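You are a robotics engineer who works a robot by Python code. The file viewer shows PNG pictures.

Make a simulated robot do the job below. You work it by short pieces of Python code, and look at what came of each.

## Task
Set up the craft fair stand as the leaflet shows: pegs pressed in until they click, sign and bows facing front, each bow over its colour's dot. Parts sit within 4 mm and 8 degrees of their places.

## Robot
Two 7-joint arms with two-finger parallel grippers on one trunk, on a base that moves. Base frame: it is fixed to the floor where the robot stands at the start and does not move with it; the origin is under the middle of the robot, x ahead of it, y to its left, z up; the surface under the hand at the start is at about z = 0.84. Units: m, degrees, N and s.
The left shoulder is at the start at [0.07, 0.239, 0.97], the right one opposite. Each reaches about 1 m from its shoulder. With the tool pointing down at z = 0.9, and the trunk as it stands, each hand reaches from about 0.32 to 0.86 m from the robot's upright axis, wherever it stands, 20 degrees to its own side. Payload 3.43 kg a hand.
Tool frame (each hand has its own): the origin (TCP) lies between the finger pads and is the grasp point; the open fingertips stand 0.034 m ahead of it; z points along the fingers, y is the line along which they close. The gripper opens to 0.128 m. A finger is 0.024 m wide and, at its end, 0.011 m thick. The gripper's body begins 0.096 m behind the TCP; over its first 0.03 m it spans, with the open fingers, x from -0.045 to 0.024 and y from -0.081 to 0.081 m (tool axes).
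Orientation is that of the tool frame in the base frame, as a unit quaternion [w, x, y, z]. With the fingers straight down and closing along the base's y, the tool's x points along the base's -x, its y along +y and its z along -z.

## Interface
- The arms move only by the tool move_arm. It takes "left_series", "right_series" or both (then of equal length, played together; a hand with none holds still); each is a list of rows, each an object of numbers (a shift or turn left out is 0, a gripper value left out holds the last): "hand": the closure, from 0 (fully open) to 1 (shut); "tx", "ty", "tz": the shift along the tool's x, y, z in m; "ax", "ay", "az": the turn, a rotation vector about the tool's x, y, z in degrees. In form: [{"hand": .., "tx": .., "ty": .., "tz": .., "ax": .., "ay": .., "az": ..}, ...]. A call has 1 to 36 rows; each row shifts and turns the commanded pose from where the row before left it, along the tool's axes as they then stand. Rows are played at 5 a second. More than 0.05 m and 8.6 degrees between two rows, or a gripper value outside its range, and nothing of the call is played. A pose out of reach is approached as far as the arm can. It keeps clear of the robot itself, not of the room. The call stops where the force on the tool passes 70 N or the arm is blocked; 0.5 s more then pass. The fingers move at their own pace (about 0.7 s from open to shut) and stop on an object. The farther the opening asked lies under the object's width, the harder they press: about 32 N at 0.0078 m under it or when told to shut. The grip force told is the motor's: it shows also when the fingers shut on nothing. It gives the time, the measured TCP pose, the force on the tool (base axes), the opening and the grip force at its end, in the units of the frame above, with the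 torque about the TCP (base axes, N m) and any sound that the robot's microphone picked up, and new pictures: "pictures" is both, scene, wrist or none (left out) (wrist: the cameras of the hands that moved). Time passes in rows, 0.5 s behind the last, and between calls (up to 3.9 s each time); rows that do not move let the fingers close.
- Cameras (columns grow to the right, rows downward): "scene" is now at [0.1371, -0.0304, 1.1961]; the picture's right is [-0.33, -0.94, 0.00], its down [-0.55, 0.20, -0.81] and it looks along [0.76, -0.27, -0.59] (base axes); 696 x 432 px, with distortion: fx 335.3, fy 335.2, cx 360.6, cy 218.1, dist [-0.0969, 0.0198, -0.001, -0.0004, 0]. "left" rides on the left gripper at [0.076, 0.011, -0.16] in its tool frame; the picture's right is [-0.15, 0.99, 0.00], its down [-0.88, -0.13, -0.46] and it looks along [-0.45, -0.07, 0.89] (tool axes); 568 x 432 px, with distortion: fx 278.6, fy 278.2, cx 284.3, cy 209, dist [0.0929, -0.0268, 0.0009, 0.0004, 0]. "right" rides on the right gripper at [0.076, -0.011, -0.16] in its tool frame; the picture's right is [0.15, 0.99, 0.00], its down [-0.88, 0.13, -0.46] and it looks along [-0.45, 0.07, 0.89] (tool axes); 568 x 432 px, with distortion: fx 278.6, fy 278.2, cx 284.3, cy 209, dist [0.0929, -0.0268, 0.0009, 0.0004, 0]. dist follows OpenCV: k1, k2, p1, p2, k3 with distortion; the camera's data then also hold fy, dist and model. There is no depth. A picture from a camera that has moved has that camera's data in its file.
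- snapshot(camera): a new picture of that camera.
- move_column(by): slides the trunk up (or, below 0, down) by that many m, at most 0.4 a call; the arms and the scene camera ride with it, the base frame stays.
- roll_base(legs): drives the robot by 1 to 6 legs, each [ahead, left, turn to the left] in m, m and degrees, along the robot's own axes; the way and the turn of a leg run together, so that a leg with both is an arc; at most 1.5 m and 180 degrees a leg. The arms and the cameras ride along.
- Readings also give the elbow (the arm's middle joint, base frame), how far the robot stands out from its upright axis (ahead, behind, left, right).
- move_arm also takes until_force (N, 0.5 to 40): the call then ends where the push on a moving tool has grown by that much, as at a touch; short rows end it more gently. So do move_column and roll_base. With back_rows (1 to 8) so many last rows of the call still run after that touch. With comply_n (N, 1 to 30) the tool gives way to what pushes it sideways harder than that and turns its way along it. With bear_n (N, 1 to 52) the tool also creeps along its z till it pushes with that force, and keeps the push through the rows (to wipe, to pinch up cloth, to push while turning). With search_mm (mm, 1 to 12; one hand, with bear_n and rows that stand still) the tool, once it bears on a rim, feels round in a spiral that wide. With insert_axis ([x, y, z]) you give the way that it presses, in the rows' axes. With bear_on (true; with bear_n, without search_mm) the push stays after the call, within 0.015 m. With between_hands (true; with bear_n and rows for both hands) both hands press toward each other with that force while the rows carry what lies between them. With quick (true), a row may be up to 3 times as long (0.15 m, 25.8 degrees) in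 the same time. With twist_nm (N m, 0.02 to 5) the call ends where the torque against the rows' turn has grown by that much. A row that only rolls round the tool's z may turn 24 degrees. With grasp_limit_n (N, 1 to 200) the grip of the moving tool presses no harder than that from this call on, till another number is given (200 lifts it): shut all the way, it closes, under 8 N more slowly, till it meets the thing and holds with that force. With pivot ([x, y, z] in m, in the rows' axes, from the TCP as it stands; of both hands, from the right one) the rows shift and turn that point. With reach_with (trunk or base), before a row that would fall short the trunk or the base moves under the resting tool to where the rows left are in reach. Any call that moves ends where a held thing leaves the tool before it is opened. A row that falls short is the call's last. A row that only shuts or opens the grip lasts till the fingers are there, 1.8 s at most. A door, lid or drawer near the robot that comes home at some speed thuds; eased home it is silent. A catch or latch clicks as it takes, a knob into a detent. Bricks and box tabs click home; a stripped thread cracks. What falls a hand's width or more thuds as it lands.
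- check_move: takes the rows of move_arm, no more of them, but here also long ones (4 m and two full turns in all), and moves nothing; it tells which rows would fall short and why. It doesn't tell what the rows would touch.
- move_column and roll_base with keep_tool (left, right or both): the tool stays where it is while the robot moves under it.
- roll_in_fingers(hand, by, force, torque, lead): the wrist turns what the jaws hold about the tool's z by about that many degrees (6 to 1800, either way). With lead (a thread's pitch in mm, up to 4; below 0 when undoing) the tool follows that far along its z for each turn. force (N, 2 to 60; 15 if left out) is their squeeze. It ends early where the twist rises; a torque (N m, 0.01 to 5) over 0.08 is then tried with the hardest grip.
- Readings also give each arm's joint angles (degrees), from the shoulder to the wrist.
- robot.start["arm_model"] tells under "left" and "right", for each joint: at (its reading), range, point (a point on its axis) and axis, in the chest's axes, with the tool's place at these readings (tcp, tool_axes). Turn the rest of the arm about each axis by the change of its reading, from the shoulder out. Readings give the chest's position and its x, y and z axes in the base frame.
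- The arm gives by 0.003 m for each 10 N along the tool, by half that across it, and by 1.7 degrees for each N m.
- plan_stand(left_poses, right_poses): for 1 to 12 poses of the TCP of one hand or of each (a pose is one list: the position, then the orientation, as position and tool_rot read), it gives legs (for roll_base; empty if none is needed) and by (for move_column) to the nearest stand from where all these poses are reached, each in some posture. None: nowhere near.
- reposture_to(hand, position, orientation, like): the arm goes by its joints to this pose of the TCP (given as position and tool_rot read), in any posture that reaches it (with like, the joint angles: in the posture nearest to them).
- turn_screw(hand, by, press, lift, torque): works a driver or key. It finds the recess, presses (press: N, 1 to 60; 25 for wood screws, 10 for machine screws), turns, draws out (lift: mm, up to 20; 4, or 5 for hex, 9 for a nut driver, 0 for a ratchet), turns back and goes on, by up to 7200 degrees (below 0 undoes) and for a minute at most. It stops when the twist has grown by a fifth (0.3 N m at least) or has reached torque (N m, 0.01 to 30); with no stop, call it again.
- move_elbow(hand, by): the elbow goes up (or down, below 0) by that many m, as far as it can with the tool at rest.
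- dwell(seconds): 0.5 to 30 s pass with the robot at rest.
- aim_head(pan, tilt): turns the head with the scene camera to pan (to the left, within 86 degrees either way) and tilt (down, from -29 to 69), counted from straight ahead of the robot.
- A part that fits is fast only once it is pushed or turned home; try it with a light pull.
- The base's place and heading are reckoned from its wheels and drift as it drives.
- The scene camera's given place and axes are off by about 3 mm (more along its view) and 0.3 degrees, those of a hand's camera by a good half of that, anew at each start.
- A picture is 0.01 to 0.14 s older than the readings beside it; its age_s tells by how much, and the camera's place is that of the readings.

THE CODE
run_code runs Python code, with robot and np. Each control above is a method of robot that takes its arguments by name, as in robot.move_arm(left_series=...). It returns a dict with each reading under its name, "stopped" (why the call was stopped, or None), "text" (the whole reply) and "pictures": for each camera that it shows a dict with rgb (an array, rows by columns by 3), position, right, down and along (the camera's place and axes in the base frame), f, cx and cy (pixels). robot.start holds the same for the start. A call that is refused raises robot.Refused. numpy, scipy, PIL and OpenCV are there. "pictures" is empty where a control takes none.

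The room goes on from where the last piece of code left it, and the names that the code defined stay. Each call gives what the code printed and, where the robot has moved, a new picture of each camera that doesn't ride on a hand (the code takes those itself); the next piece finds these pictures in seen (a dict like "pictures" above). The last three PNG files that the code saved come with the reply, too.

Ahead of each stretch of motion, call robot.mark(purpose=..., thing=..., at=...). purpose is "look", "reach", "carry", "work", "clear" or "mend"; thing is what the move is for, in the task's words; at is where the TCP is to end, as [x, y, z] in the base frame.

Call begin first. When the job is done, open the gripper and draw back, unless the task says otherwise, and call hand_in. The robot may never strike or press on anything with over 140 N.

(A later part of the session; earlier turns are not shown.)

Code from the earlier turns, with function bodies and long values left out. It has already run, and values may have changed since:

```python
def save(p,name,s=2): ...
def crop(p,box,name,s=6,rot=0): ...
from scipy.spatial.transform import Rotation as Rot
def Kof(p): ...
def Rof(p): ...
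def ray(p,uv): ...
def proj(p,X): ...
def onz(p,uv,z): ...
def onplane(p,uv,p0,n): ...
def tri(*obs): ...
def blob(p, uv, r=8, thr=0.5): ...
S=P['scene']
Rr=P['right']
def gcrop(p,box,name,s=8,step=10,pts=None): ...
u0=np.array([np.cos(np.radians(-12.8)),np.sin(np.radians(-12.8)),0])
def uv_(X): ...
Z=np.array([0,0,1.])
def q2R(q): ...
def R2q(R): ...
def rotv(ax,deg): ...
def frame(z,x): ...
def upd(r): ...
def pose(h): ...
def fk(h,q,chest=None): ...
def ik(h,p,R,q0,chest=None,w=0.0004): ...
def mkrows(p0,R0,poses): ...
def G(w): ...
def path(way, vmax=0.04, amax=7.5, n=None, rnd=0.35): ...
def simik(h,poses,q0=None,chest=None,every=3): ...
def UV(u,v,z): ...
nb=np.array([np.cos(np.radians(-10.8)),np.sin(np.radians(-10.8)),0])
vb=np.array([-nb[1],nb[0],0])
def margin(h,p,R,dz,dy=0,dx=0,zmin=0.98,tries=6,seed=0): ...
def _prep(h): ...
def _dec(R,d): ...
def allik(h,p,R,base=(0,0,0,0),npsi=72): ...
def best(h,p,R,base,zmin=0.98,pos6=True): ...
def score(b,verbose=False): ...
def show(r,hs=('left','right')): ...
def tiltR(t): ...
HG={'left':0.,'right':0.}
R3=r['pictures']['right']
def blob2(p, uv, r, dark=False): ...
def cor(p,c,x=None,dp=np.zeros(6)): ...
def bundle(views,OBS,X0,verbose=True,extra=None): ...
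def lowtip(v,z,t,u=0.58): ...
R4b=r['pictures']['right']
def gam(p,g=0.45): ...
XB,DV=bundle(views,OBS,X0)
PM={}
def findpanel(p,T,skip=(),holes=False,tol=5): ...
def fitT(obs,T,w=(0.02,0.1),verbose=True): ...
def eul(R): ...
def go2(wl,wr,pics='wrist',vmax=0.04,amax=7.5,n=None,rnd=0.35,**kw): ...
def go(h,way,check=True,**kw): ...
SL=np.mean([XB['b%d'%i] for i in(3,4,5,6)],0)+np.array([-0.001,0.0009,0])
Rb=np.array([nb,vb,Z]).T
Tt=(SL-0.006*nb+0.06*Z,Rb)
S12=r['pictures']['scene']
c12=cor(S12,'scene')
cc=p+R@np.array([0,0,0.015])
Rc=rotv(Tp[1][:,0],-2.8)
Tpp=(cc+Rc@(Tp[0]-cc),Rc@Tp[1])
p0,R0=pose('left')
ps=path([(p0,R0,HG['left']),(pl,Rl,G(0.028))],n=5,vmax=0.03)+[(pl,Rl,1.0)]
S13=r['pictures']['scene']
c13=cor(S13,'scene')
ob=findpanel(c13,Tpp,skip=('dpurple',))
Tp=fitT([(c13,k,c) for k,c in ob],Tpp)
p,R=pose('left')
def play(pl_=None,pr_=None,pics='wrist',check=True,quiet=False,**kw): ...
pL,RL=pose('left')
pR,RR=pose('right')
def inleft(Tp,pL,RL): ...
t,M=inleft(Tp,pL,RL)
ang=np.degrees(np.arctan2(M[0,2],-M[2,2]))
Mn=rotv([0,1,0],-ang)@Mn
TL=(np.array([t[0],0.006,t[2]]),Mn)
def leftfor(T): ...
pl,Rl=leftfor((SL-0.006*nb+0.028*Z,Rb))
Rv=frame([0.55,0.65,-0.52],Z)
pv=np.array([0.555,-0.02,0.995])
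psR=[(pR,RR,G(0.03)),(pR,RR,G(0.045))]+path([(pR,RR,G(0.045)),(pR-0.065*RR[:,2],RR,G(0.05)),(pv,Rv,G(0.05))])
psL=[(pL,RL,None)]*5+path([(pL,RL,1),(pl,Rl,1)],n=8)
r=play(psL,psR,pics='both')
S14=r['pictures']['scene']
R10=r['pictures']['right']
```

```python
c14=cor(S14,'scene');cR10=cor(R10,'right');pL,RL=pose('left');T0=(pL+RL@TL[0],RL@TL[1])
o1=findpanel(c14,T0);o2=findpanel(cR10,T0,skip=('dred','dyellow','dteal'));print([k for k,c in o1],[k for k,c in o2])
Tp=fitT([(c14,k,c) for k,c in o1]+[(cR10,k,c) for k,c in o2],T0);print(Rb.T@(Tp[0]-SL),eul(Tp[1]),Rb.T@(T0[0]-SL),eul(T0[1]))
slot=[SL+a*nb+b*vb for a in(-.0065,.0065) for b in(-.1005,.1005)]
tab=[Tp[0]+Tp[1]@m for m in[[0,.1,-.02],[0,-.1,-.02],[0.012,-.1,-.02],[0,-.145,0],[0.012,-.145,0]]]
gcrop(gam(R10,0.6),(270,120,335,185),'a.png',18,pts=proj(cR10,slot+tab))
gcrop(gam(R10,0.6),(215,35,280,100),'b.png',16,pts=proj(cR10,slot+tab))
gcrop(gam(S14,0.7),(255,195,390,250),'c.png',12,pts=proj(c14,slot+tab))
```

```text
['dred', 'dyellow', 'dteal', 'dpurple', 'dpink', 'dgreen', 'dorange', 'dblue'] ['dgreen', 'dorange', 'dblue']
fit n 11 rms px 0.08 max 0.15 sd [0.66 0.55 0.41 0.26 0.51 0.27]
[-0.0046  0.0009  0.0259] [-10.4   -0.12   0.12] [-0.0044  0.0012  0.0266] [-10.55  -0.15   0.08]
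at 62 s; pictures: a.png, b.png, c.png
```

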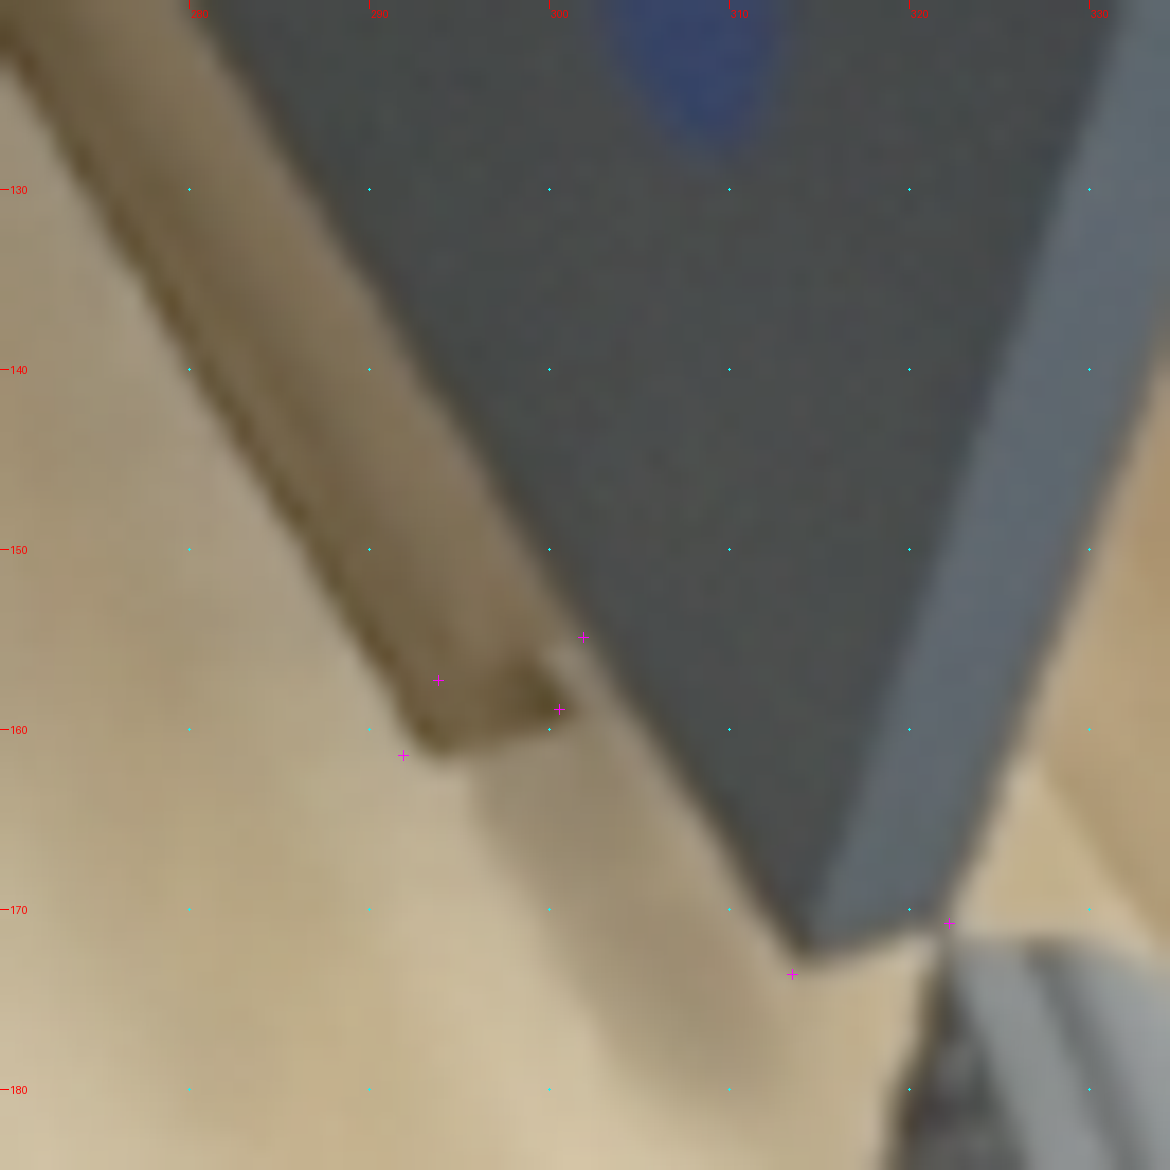

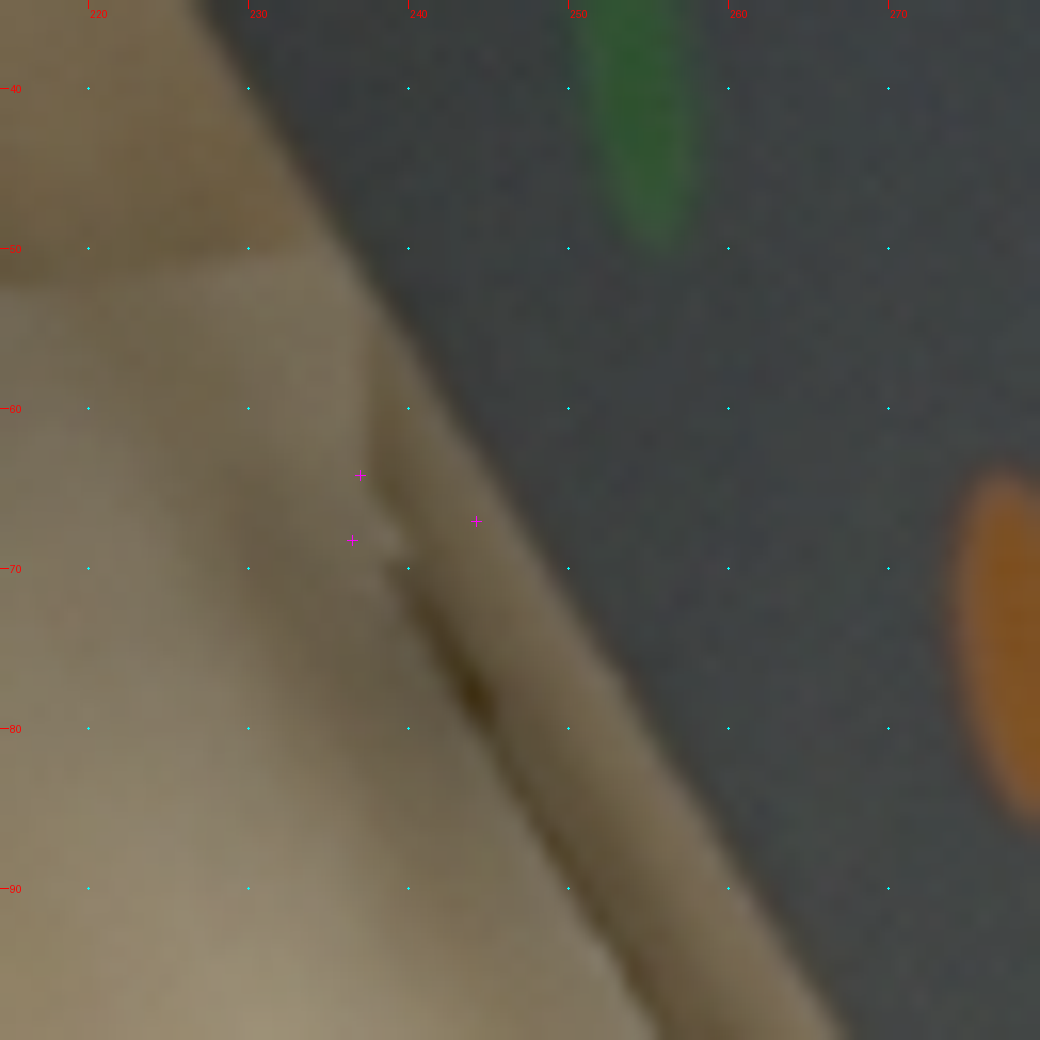

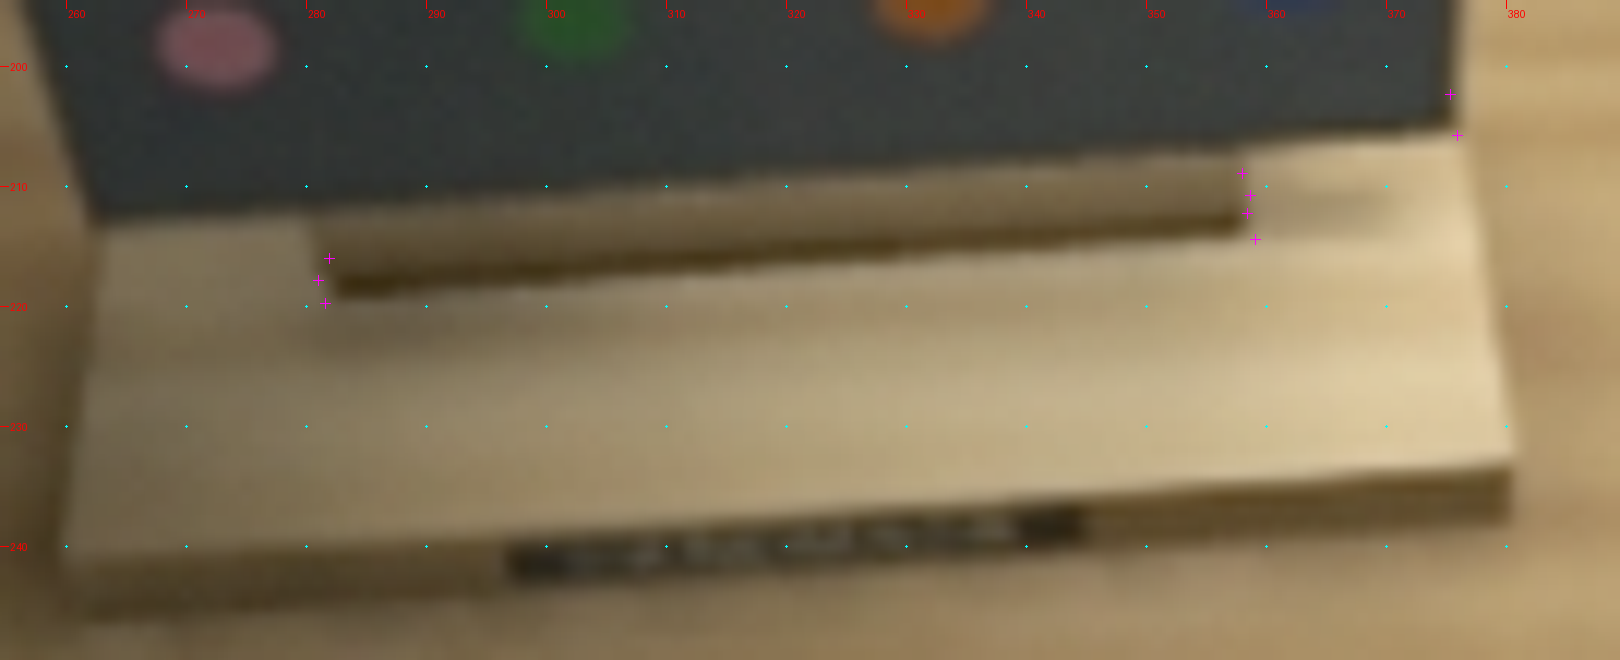

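```python
gcrop(gam(R10,0.6),(245,190,285,225),'a.png',20);gcrop(gam(R10,0.6),(175,45,210,75),'b.png',20)
for nm,a,b in[('slot FR',(358.4,214.1),(292.9,162)),('slot FL',(282.1,219.5),(238,69.2)),('base FR',(380.7,232.7),(261.7,208.3)),('base FL',(259.3,241),(187.7,58.3)),('panel BR',(376,205.2),(314,173.2)),('panel BL',(262,213.5),(227,35))]:
    X,e=tri((c14,a),(cR10,b));print(nm,Rb.T@(X-SL),e)
for a in[(292.9,162),(302.2,159.3),(238,69.2),(280,138.8),(270,122.3),(255.3,100),(245,81.5)]: print(a,Rb.T@(onz(cR10,a,SL[2])-SL),Rb.T@(onz(cR10,a,SL[2]+0.001)-SL))
```

```text
slot FR [-0.0034 -0.0991 -0.0029] [0.0007, 0.0007]
slot FL [-0.0045  0.0996 -0.0013] [0.0001, 0.0001]
base FR [-0.0698 -0.1494 -0.0043] [0.0008, 0.0008]
base FL [-0.068   0.1526 -0.0065] [0.0013, 0.0013]
panel BR [-0.0032 -0.1443  0.0268] [0.0003, 0.0003]
panel BL [-0.0037  0.1459  0.0249] [0.0004, 0.0004]
(292.9, 162) [-0.0056 -0.1017  0.    ] [-0.0062 -0.1024  0.001 ]
(302.2, 159.3) [ 0.0083 -0.1018  0.    ] [ 0.0077 -0.1025  0.001 ]
(238, 69.2) [-0.0051  0.0978  0.    ] [-0.0056  0.0964  0.001 ]
(280, 138.8) [-0.0043 -0.0586  0.    ] [-0.0049 -0.0595  0.001 ]
(270, 122.3) [-0.0045 -0.0252  0.    ] [-0.005  -0.0262  0.001 ]
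(255.3, 100) [-0.0065  0.0239  0.    ] [-0.007   0.0228  0.001 ]
(245, 81.5) [-0.0055  0.0672  0.    ] [-0.0061  0.0659  0.001 ]
at 62 s; pictures: a.png, b.png
```

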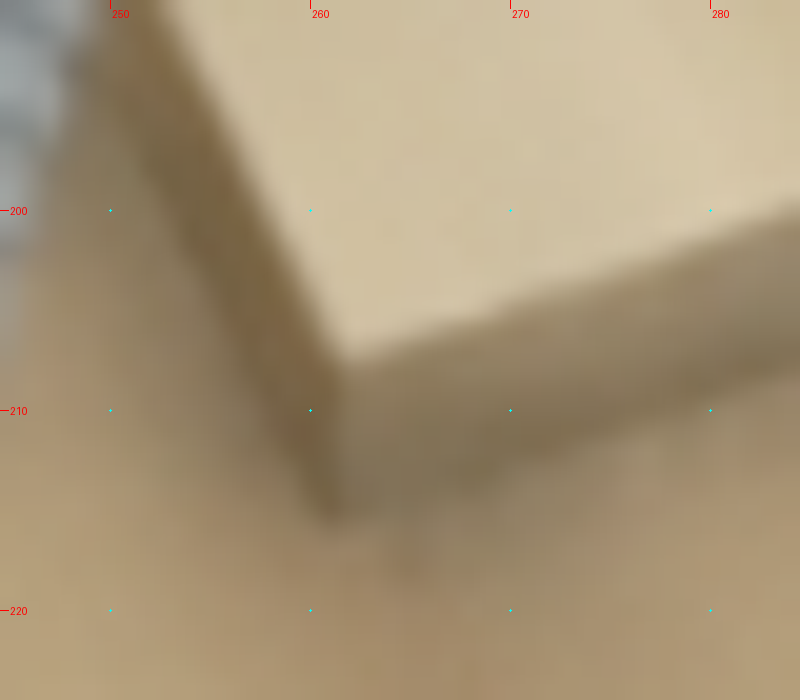

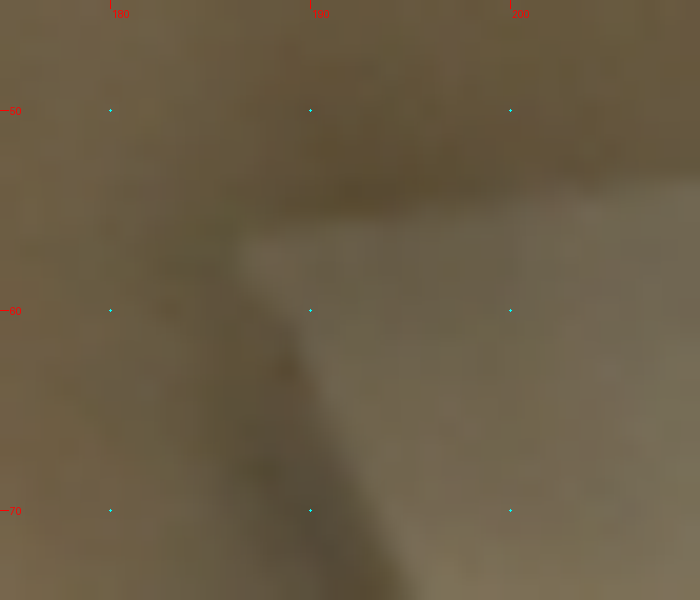

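```python
pL,RL=pose('left');R1=rotv(Z,-0.25)@RL;p1=pL+0.0005*nb-0.0007*vb
robot.mark(purpose='carry',thing='panel',at=(p1-0.028*Z).tolist())
ps=[(p1-0.002*Z,R1,None)]+[(p1-d*Z,R1,None) for d in np.arange(0.005,0.0325,0.003)]
r=play(ps,None,pics='both',until_force=8)
print('down',(pL-pose('left')[0])*1000)
R11=robot.snapshot(camera='right')['pictures']['right'];gcrop(gam(R11,0.6),(200,20,360,220),'a.png',6)
```

```text
t 64.3 stopped None chest [-0.0265, 0.2734, 1.3033]
left [0.692, 0.1828, 1.0167] [-0.015, -0.636, 0.772, -0.015] F [0.6, 0.6, 3.6] M [0.37, -0.14, 0.08] w 0.0122 32.2 q [95.2, 6.7, -110.1, 62.0, -74.6, 73.4, -41.0] el [0.4986, 0.4613, 1.3306]
  >> left joints allow a turn about the tool's z of: [130.0, -230.0]
  left rows 11 err mm [-0.8 -1.3  4.7] deg [ 0.07 -0.1  -0.23]
down [ 0.4  2.1 27.3]
at 64 s; pictures: scene, a.png
```

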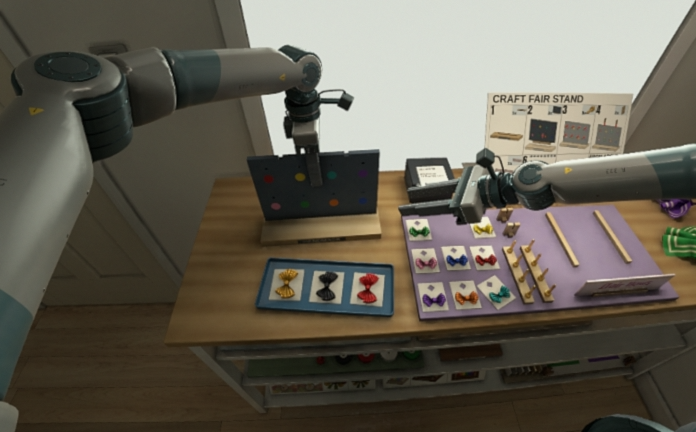

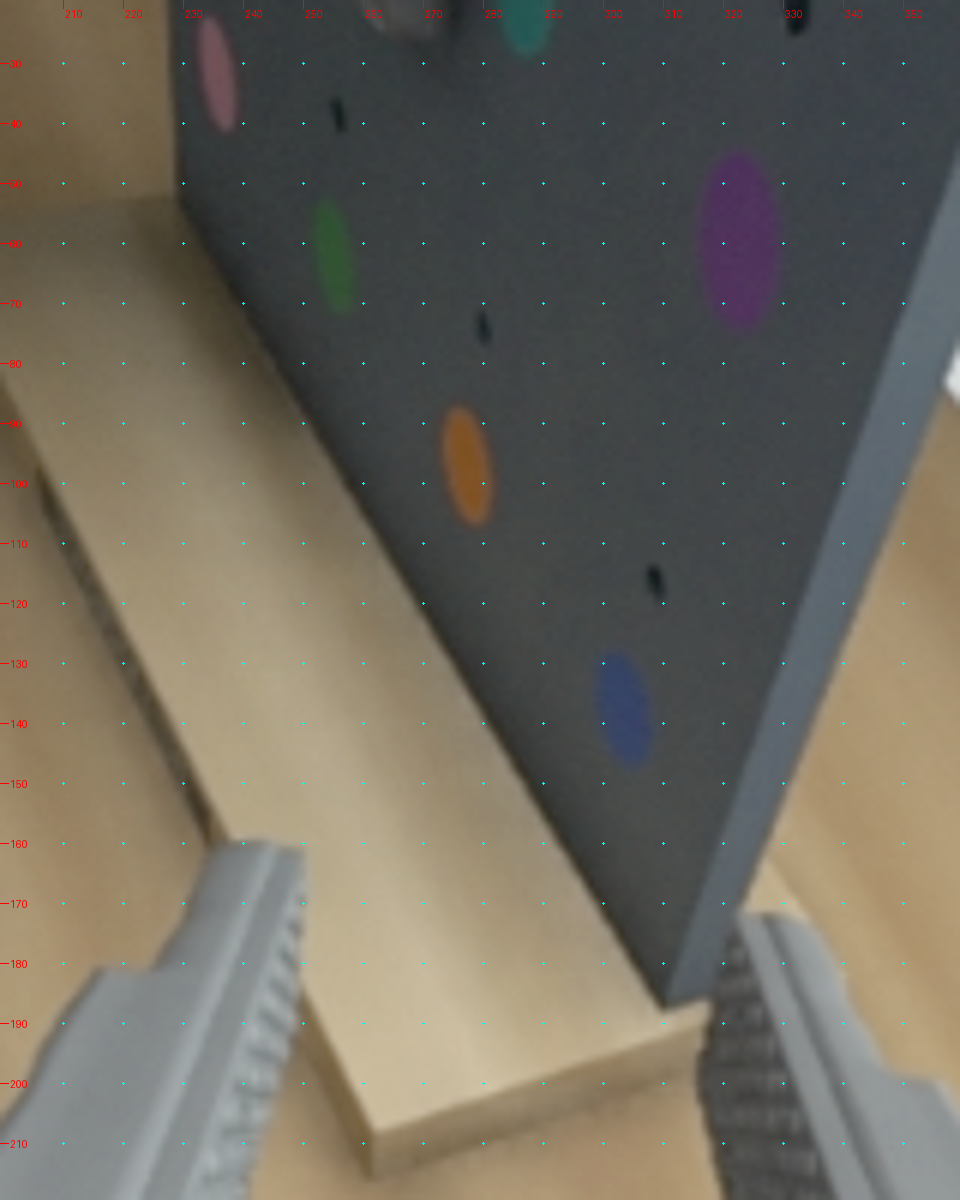

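```python
pL,RL=pose('left')
robot.mark(purpose='work',thing='panel',at=pL.tolist())
r=upd(robot.move_arm(left_series=[{'tz':0}]*6,bear_n=28,bear_on=True));show(r,('left',));print('down',(pL-pose('left')[0])*1000)
cS,cRr=cor(S,'scene',dp=DV['S']),cor(Rr,'right',dp=DV['Rr']);DRIFT=np.array([-0.0008,0.0008,0])
tips=[tri((cS,a),(cRr,b))[0] for a,b in [((418.5,230),(392.5,122)),((426.5,249.7),(411,89)),((436,271.7),(433,51.5)),((446.5,297.5),(457.5,8.5)),((450.7,228),(359.5,108.5)),((461,247),(377,74)),((472.3,268),(396.5,35))]]
cols=[tri((cS,a),(cRr,b))[0] for a,b in [((416,250.5),(384,117.5)),((423.5,270),(400.5,87)),((432,292.5),(419.5,52.5)),((441.7,318.5),(440.5,14)),((446.7,247.5),(354,105)),((456,267.5),(369,73)),((466.5,289.5),(386,37))]]
print(np.array([uv_(t+DRIFT) for t in tips]));print(np.array([uv_(t+DRIFT) for t in cols]))
```

```text
t 65.7 stopped None chest [-0.028, 0.2751, 1.3039]
left [0.6924, 0.1815, 1.0118] [-0.017, -0.636, 0.771, -0.016] F [-0.5, 2.9, 23.1] M [0.07, 0.25, 0.11] w 0.0121 32.0 q [94.5, 6.4, -109.9, 60.7, -74.5, 73.4, -41.8] el [0.5005, 0.4614, 1.3264]
  >> left joints allow a turn about the tool's z of: [130.0, -220.0]
down [-0.4  1.3  4.9]
[[ 0.4865 -0.1215  0.911 ]
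 [ 0.4468 -0.1215  0.9099]
 [ 0.4067 -0.1214  0.9106]
 [ 0.3667 -0.1213  0.9105]
 [ 0.4866 -0.1676  0.9102]
 [ 0.4465 -0.1674  0.91  ]
 [ 0.4071 -0.1672  0.9103]]
[[ 0.4863 -0.1209  0.8744]
 [ 0.4465 -0.1211  0.8744]
 [ 0.4063 -0.1211  0.8745]
 [ 0.3665 -0.1211  0.8742]
 [ 0.4863 -0.1668  0.8751]
 [ 0.4463 -0.1669  0.8735]
 [ 0.4063 -0.167   0.8731]]
at 66 s; pictures: scene
```

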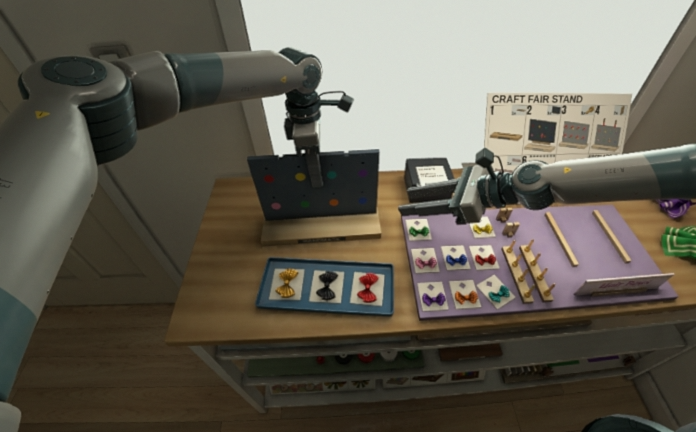

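```python
R12=robot.snapshot(camera='right')['pictures']['right'];S15=seen['scene']
T0=(SL-0.004*nb-0.002*Z,Rb)
for P_ in(R11,R12):
    c=cor(P_,'right');o=findpanel(c,T0,skip=('dred','dyellow','dteal'));print([(k,np.round(x,2)) for k,x in o])
c15=cor(S15,'scene');o1=findpanel(c15,T0)
TP=fitT([(c15,k,x) for k,x in o1]+[(c,k,x) for k,x in o],T0);print(Rb.T@(TP[0]-SL),eul(TP[1]))
PEG=[UV(0.4864-0.04*i,v,0.8742) for v in(-0.1212,-0.1671) for i in range(4)]
Rd=frame(-Z,u0);Rh=frame(nb,Z)
p0,R0=pose('right')
hp=TP[0]+TP[1]@PM['hblue']
a=path([(p0,R0,0),(PEG[0]+0.10*Z,Rd,0)],n=9,vmax=0.1,amax=20)
b=[(PEG[0]+0.034*Z,Rd,0),(PEG[0]+0.07*Z,Rd,0)]
c=path([b[-1],(hp-0.075*nb,Rh,0)],n=10)
print(robot.check_move(right_series=mkrows(p0,R0,a+b+c+[(hp-0.04*nb,Rh,0)]))['text'])
```

```text
[('dpurple', array([322.82,  59.75])), ('dgreen', array([255.41,  62.62])), ('dorange', array([277.42,  97.29])), ('dblue', array([303.53, 137.83]))]
[('dpurple', array([323.88,  60.03])), ('dgreen', array([255.95,  62.86])), ('dorange', array([278.04,  97.41])), ('dblue', array([304.19, 137.96]))]
fit n 12 rms px 0.15 max 0.3 sd [0.58 0.45 0.43 0.17 0.35 0.23]
[-0.0048 -0.0011 -0.0018] [-11.03   0.31  -0.16]
every row is in reach
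at 66 s; pictures: scene
```

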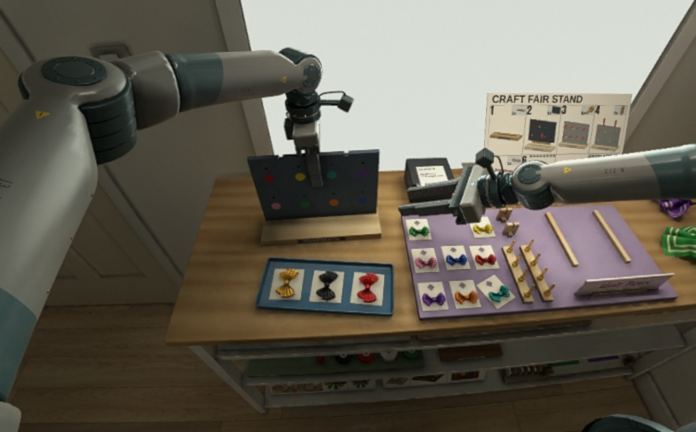

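```python
robot.mark(purpose='reach',thing='peg',at=(PEG[0]+0.085*Z).tolist())
r=go('right',[(PEG[0]+0.085*Z,Rd,G(0.026))],pics='wrist');show(r,('left',))
R13=r['pictures']['right'];c=cor(R13,'right')
save(R13,'a.png',3);gcrop(R13,(220,110,400,290),'b.png',7,pts=proj(c,PEG+[x+0.036*Z for x in PEG]))
```

```text
t 71.1 stopped None chest [-0.0279, 0.2726, 1.2995]
right [0.449, -0.2291, 0.9612] [0.002, 0.994, -0.111, 0.001] F [-0.2, -0.1, 0.2] M [0.02, 0.01, -0.01] w 0.0265 0.1 q [102.7, 63.5, -123.3, 106.0, 89.1, -67.5, -134.1] el [0.168, -0.3667, 1.3283]
  >> right joints allow a turn about the tool's z of: [300.0, -30.0]
  rows 13 err mm [ 1.5 -3.2  2. ] deg [-0.24 -0.09  0.06] stopped None
t 71.1 stopped None chest [-0.0279, 0.2726, 1.2995]
left [0.6916, 0.1812, 1.0082] [-0.017, -0.636, 0.771, -0.015] F [-0.8, 3.1, 23.6] M [0.11, 0.45, 0.01] w 0.0122 31.6 q [94.6, 6.3, -109.9, 60.6, -74.5, 73.5, -41.8] el [0.4992, 0.4623, 1.3209]
  >> right joints allow a turn about the tool's z of: [300.0, -30.0]
at 71 s; pictures: scene, a.png, b.png
```

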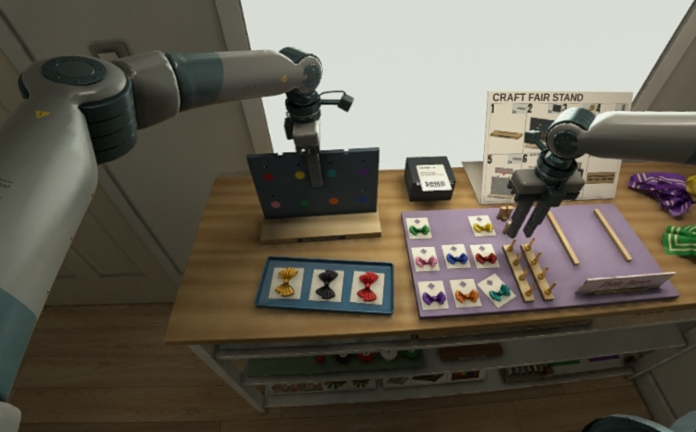

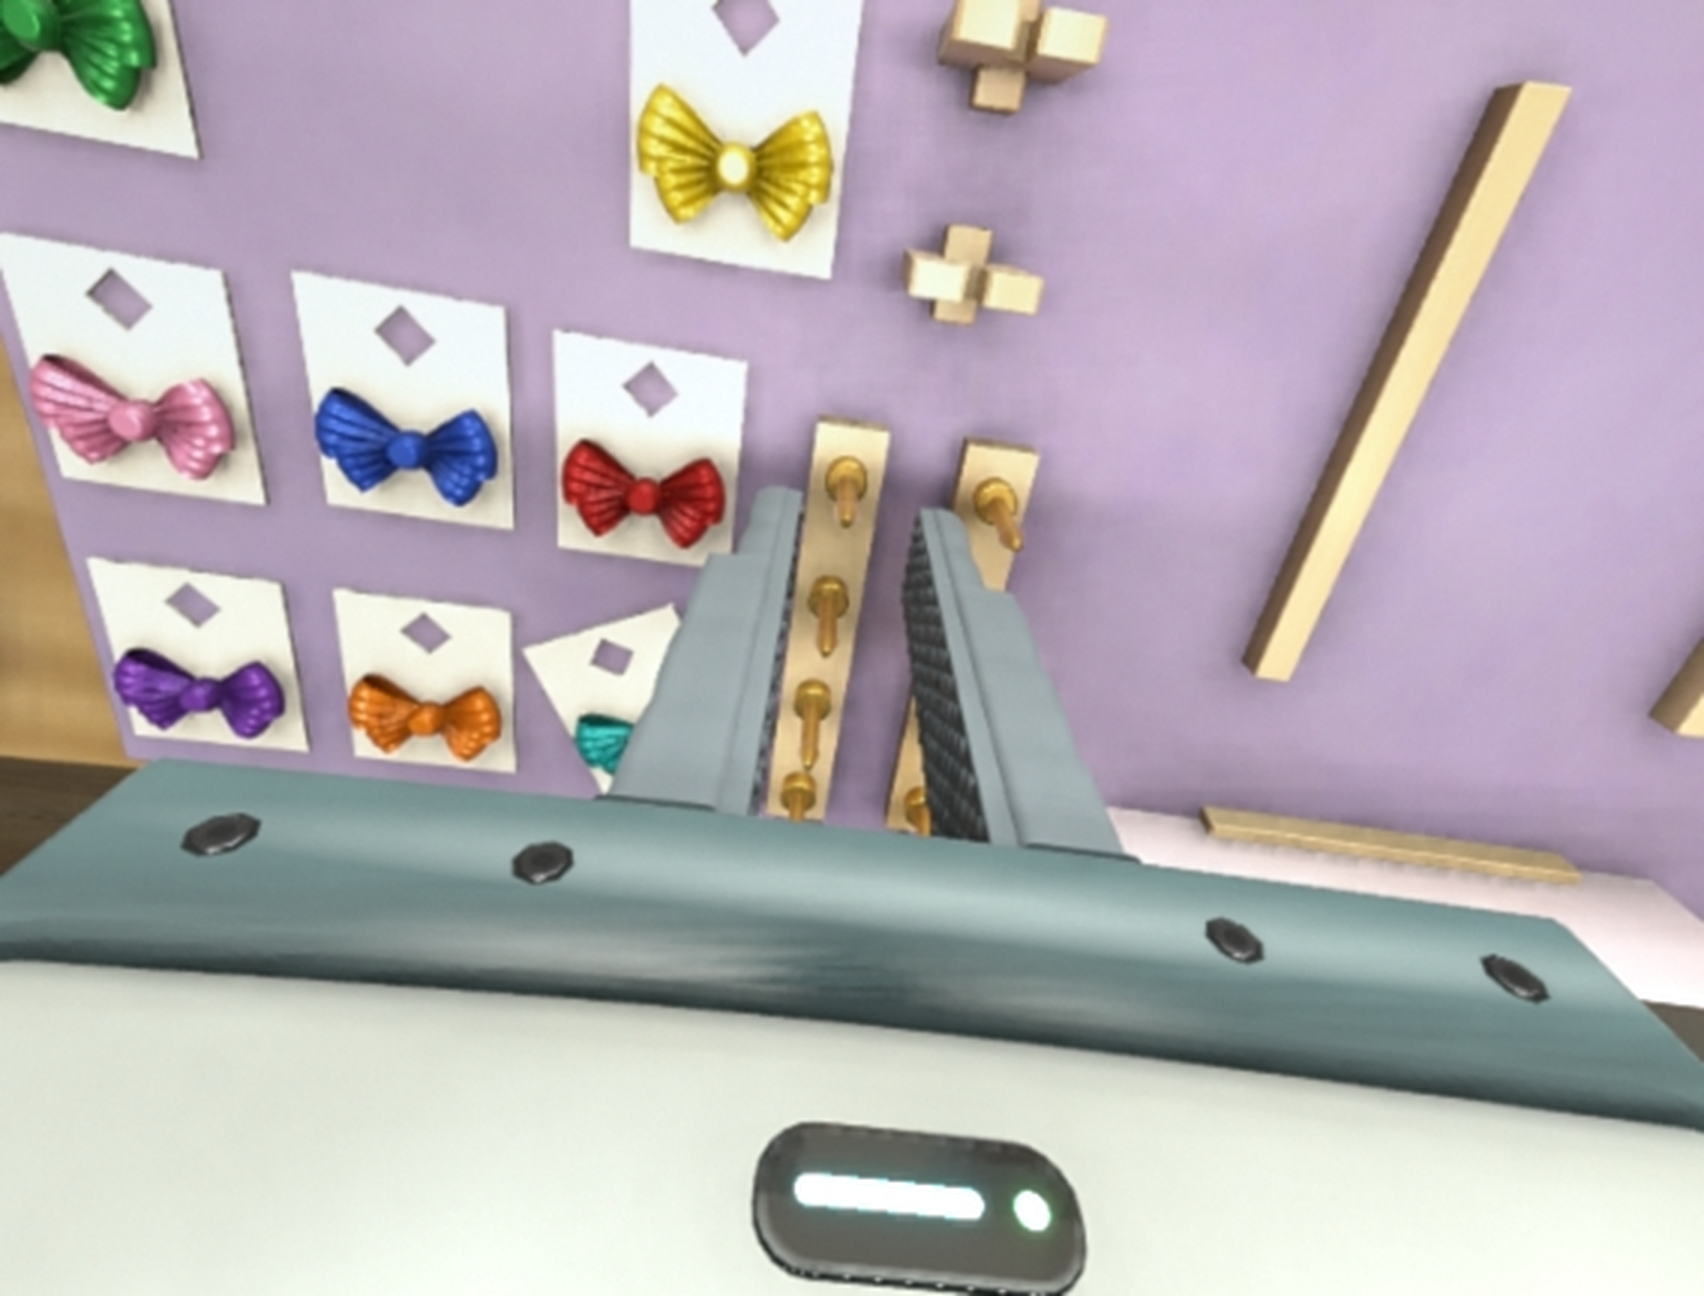

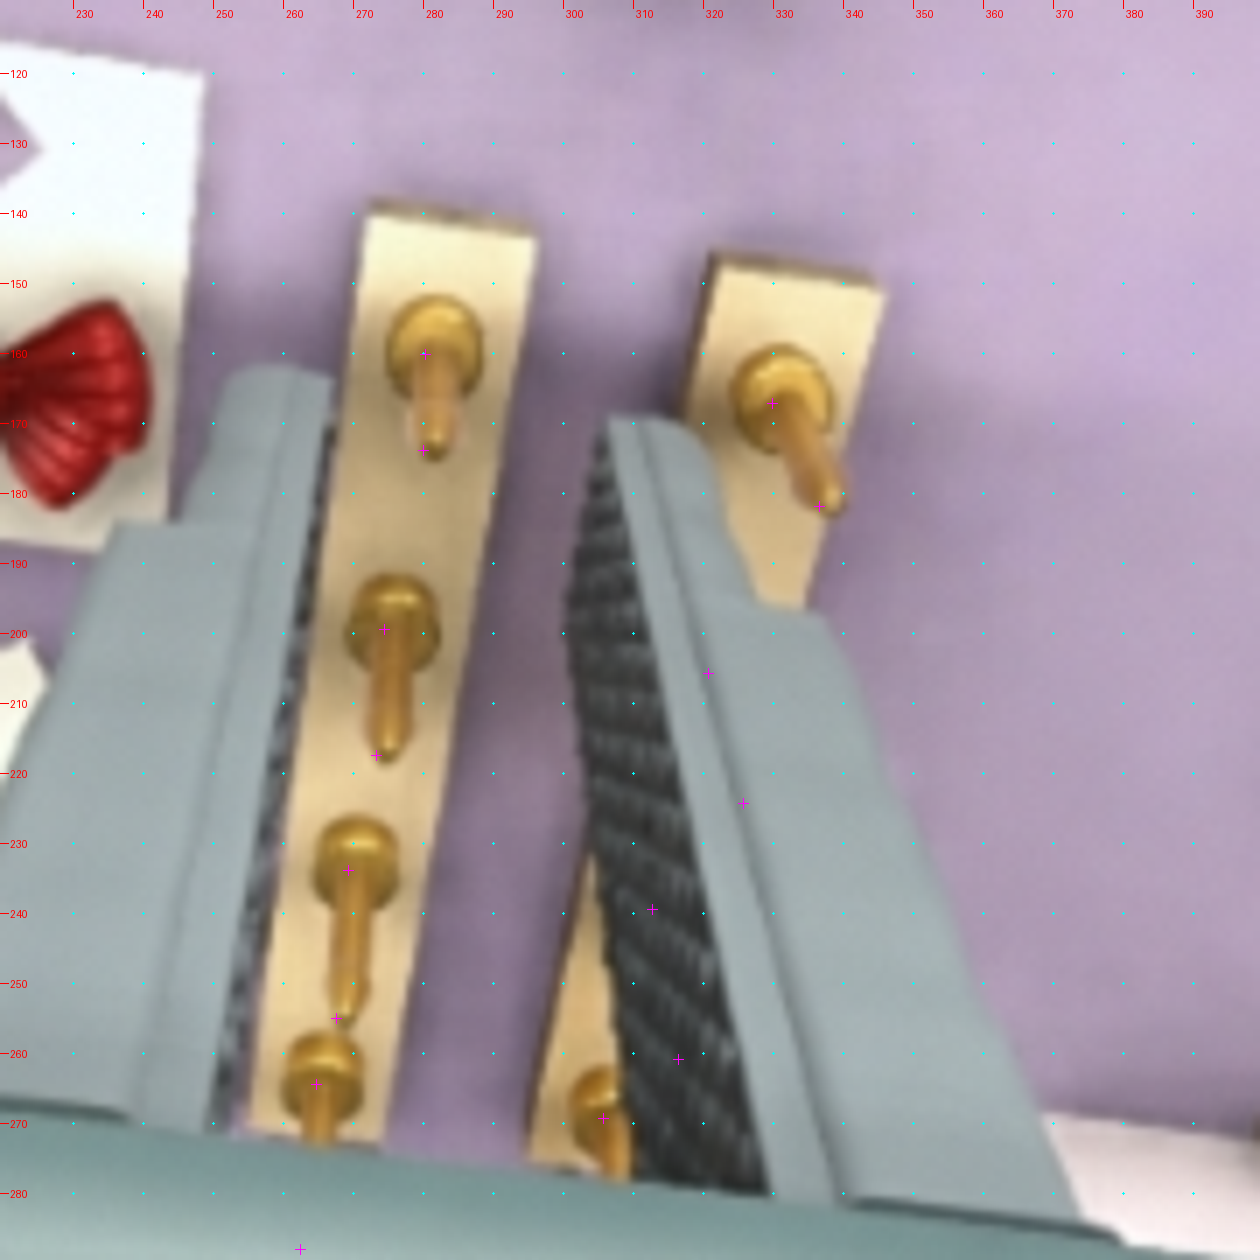

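```python
R13b=robot.snapshot(camera='right')['pictures']['right'];print(R13['position'],R13b['position'],R13['along'],R13b['along'])
p,R=pose('right');print('cam in tool',R.T@(R13['position']-p),(R.T@Rof(R13)).T)
c=cor(R13b,'right')
for a in[(267.2,163.7),(306.4,168.9)]: print(R.T@(onplane(c,a,p+0.034*R[:,2],R[:,2])-p))
for a,z in[((281.6,160.2),0.8742),((281.5,173.3),0.9095),((275.7,199.5),0.8742),((274.7,216.7),0.9095),((331.3,167),0.8742),((338,181.3),0.9095)]: print(uv_(onz(c,a,z)))
print(np.linalg.norm(onz(c,(274.7,159.5),0.873)-onz(c,(288.5,161),0.873)),np.linalg.norm(onz(c,(278.2,167),0.893)-onz(c,(285,167.7),0.893)))
```

```text
[ 0.5233 -0.2342  1.1195] [ 0.5233 -0.2342  1.1195] [-0.4534  0.0305 -0.8908] [-0.4534  0.0305 -0.8908]
cam in tool [ 0.074  -0.0108 -0.1582] [[ 0.1487  0.9889  0.0011]
 [-0.88    0.1329 -0.4561]
 [-0.4511  0.0669  0.89  ]]
[ 0.0102 -0.0137  0.034 ]
[0.0105 0.0148 0.034 ]
[ 0.4865 -0.1224  0.8742]
[ 0.4868 -0.1224  0.9095]
[ 0.4466 -0.1224  0.8742]
[ 0.4469 -0.1223  0.9095]
[ 0.4868 -0.1683  0.8742]
[ 0.4867 -0.1683  0.9095]
0.012646454580695793 0.005797328114817466
at 71 s; pictures: none, as the robot has not moved
```

```python
RCT={'right':R.T@Rof(R13b)}
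preal=p+R@np.array([-0.00165,0.00055,0]);CT={'right':R.T@(c['position']-preal)};print(CT)
def tcp_of(pic,h='right'):
    Rt=Rof(pic)@RCT[h].T;return cor(pic,h)['position']-Rt@CT[h],Rt
c3=cor(R3,'right',dp=DV['R3']);c4=cor(R4b,'right',dp=DV['R4'])
def shifted(cc):
    q=dict(cc);q['position']=cc['position']+DRIFT;return q
print([uv_(tri((shifted(cS),a),(shifted(cRr),b),(c,d))[0]) for a,b,d in[((406,247.5),(383.5,130),(272,140)),((421,246.7),(369,124),(296.5,143.3)),((436,244.7),(354.5,118.5),(321.7,147.3))]])
pts=[]
for X in PEG[4:]:
    for z in(0.868,0.874,0.91): pts.append(np.r_[(X-DRIFT)[:2],z])
gcrop(R4b,(230,145,280,225),'a.png',16,pts=proj(c4,pts))
gcrop(R3,(160,115,215,205),'b.png',14,pts=proj(c3,pts))
```

```text
{'right': array([ 0.0762, -0.0116, -0.1582])}
[array([ 0.5015, -0.1107,  0.8682]), array([ 0.5016, -0.1334,  0.8672]), array([ 0.5018, -0.1564,  0.8686])]
at 71 s; pictures: a.png, b.png
```

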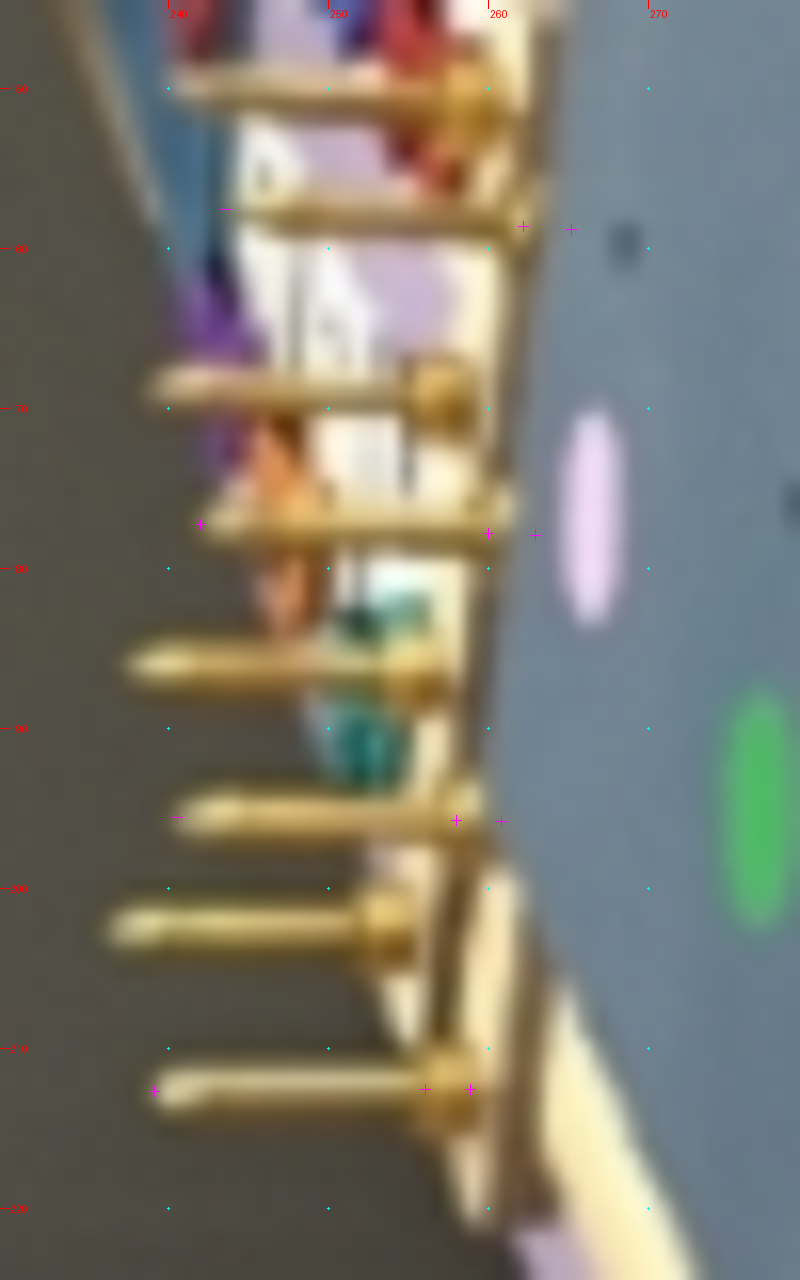

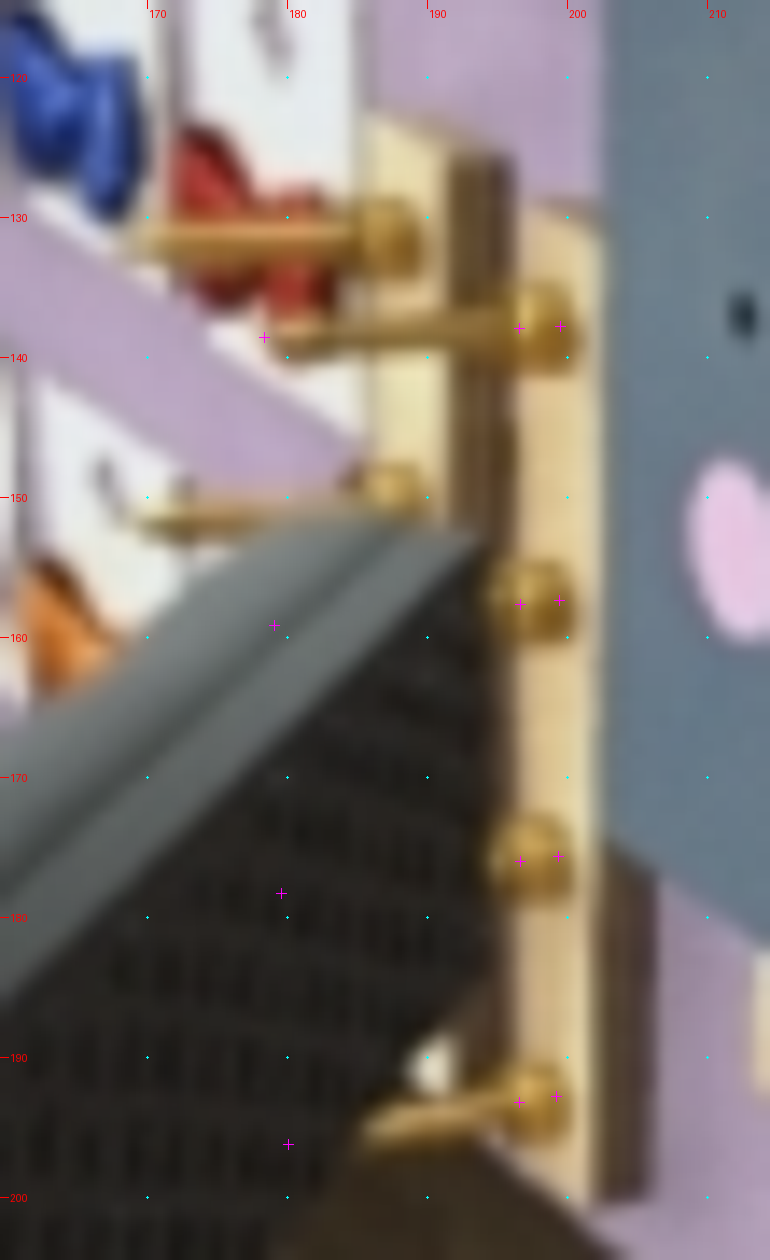

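```python
PEG=[UV(0.4867-0.04*i,v,0.875) for v in(-0.1224,-0.1683) for i in range(4)]
def playfrom(h,start,ps,pics='wrist',check=True,quiet=False,**kw):
    rows={h+'_series':mkrows(start[0],start[1],ps)}
    if check:
        t=robot.check_move(**rows)['text']
        if 'every row' not in t: print(t);raise RuntimeError('out of reach')
    r=upd(robot.move_arm(**rows,pictures=pics,**kw))
    gs=[x[2] for x in ps if x[2] is not None]
    if gs: HG[h]=gs[-1]
    if not quiet: show(r,(h,))
    if h in r['pictures'] and h in RCT:
        LAST[h]=r['pictures'][h];p,R=tcp_of(LAST[h],h)
        print('  cam-tcp err mm',np.round((p-ps[-1][0])*1000,1),'deg',np.round(np.degrees(Rot.from_matrix(R@ps[-1][1].T).as_rotvec()),2),'reading-cam',np.round((pose(h)[0]-p)*1000,1))
    return r
LAST={'right':R13b}
st=tcp_of(R13b);tg=PEG[0]+0.0355*Z;print(st[0],tg)
robot.mark(purpose='reach',thing='peg',at=tg.tolist())
ps=path([(st[0],st[1],HG['right']),(tg+0.03*Z,Rd,G(0.02)),(tg,Rd,G(0.016))],n=6)
r=playfrom('right',st,ps+[(tg,Rd,G(0.016)),(tg,Rd,1.0)],grasp_limit_n=200)
R14=LAST['right'];gcrop(R14,(245,140,335,240),'a.png',12)
```

```text
[ 0.4473 -0.2293  0.9612] [ 0.4475 -0.2272  0.9105]
t 73.3 stopped None chest [-0.0283, 0.2724, 1.2996]
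right [0.4462, -0.227, 0.9102] [0.002, 0.994, -0.112, 0.0] F [-2.0, -2.0, 3.6] M [-0.1, 0.02, 0.01] w 0.0055 32.1 q [96.5, 61.6, -123.5, 103.6, 86.0, -62.4, -133.0] el [0.1835, -0.3619, 1.3061]
  >> right joints allow a turn about the tool's z of: [300.0, -30.0]
  cam-tcp err mm [0.5 0.1 1.3] deg [-0.21 -0.01 -0.01] reading-cam [-1.8  0.1 -1.6]
at 73 s; pictures: scene, a.png
```

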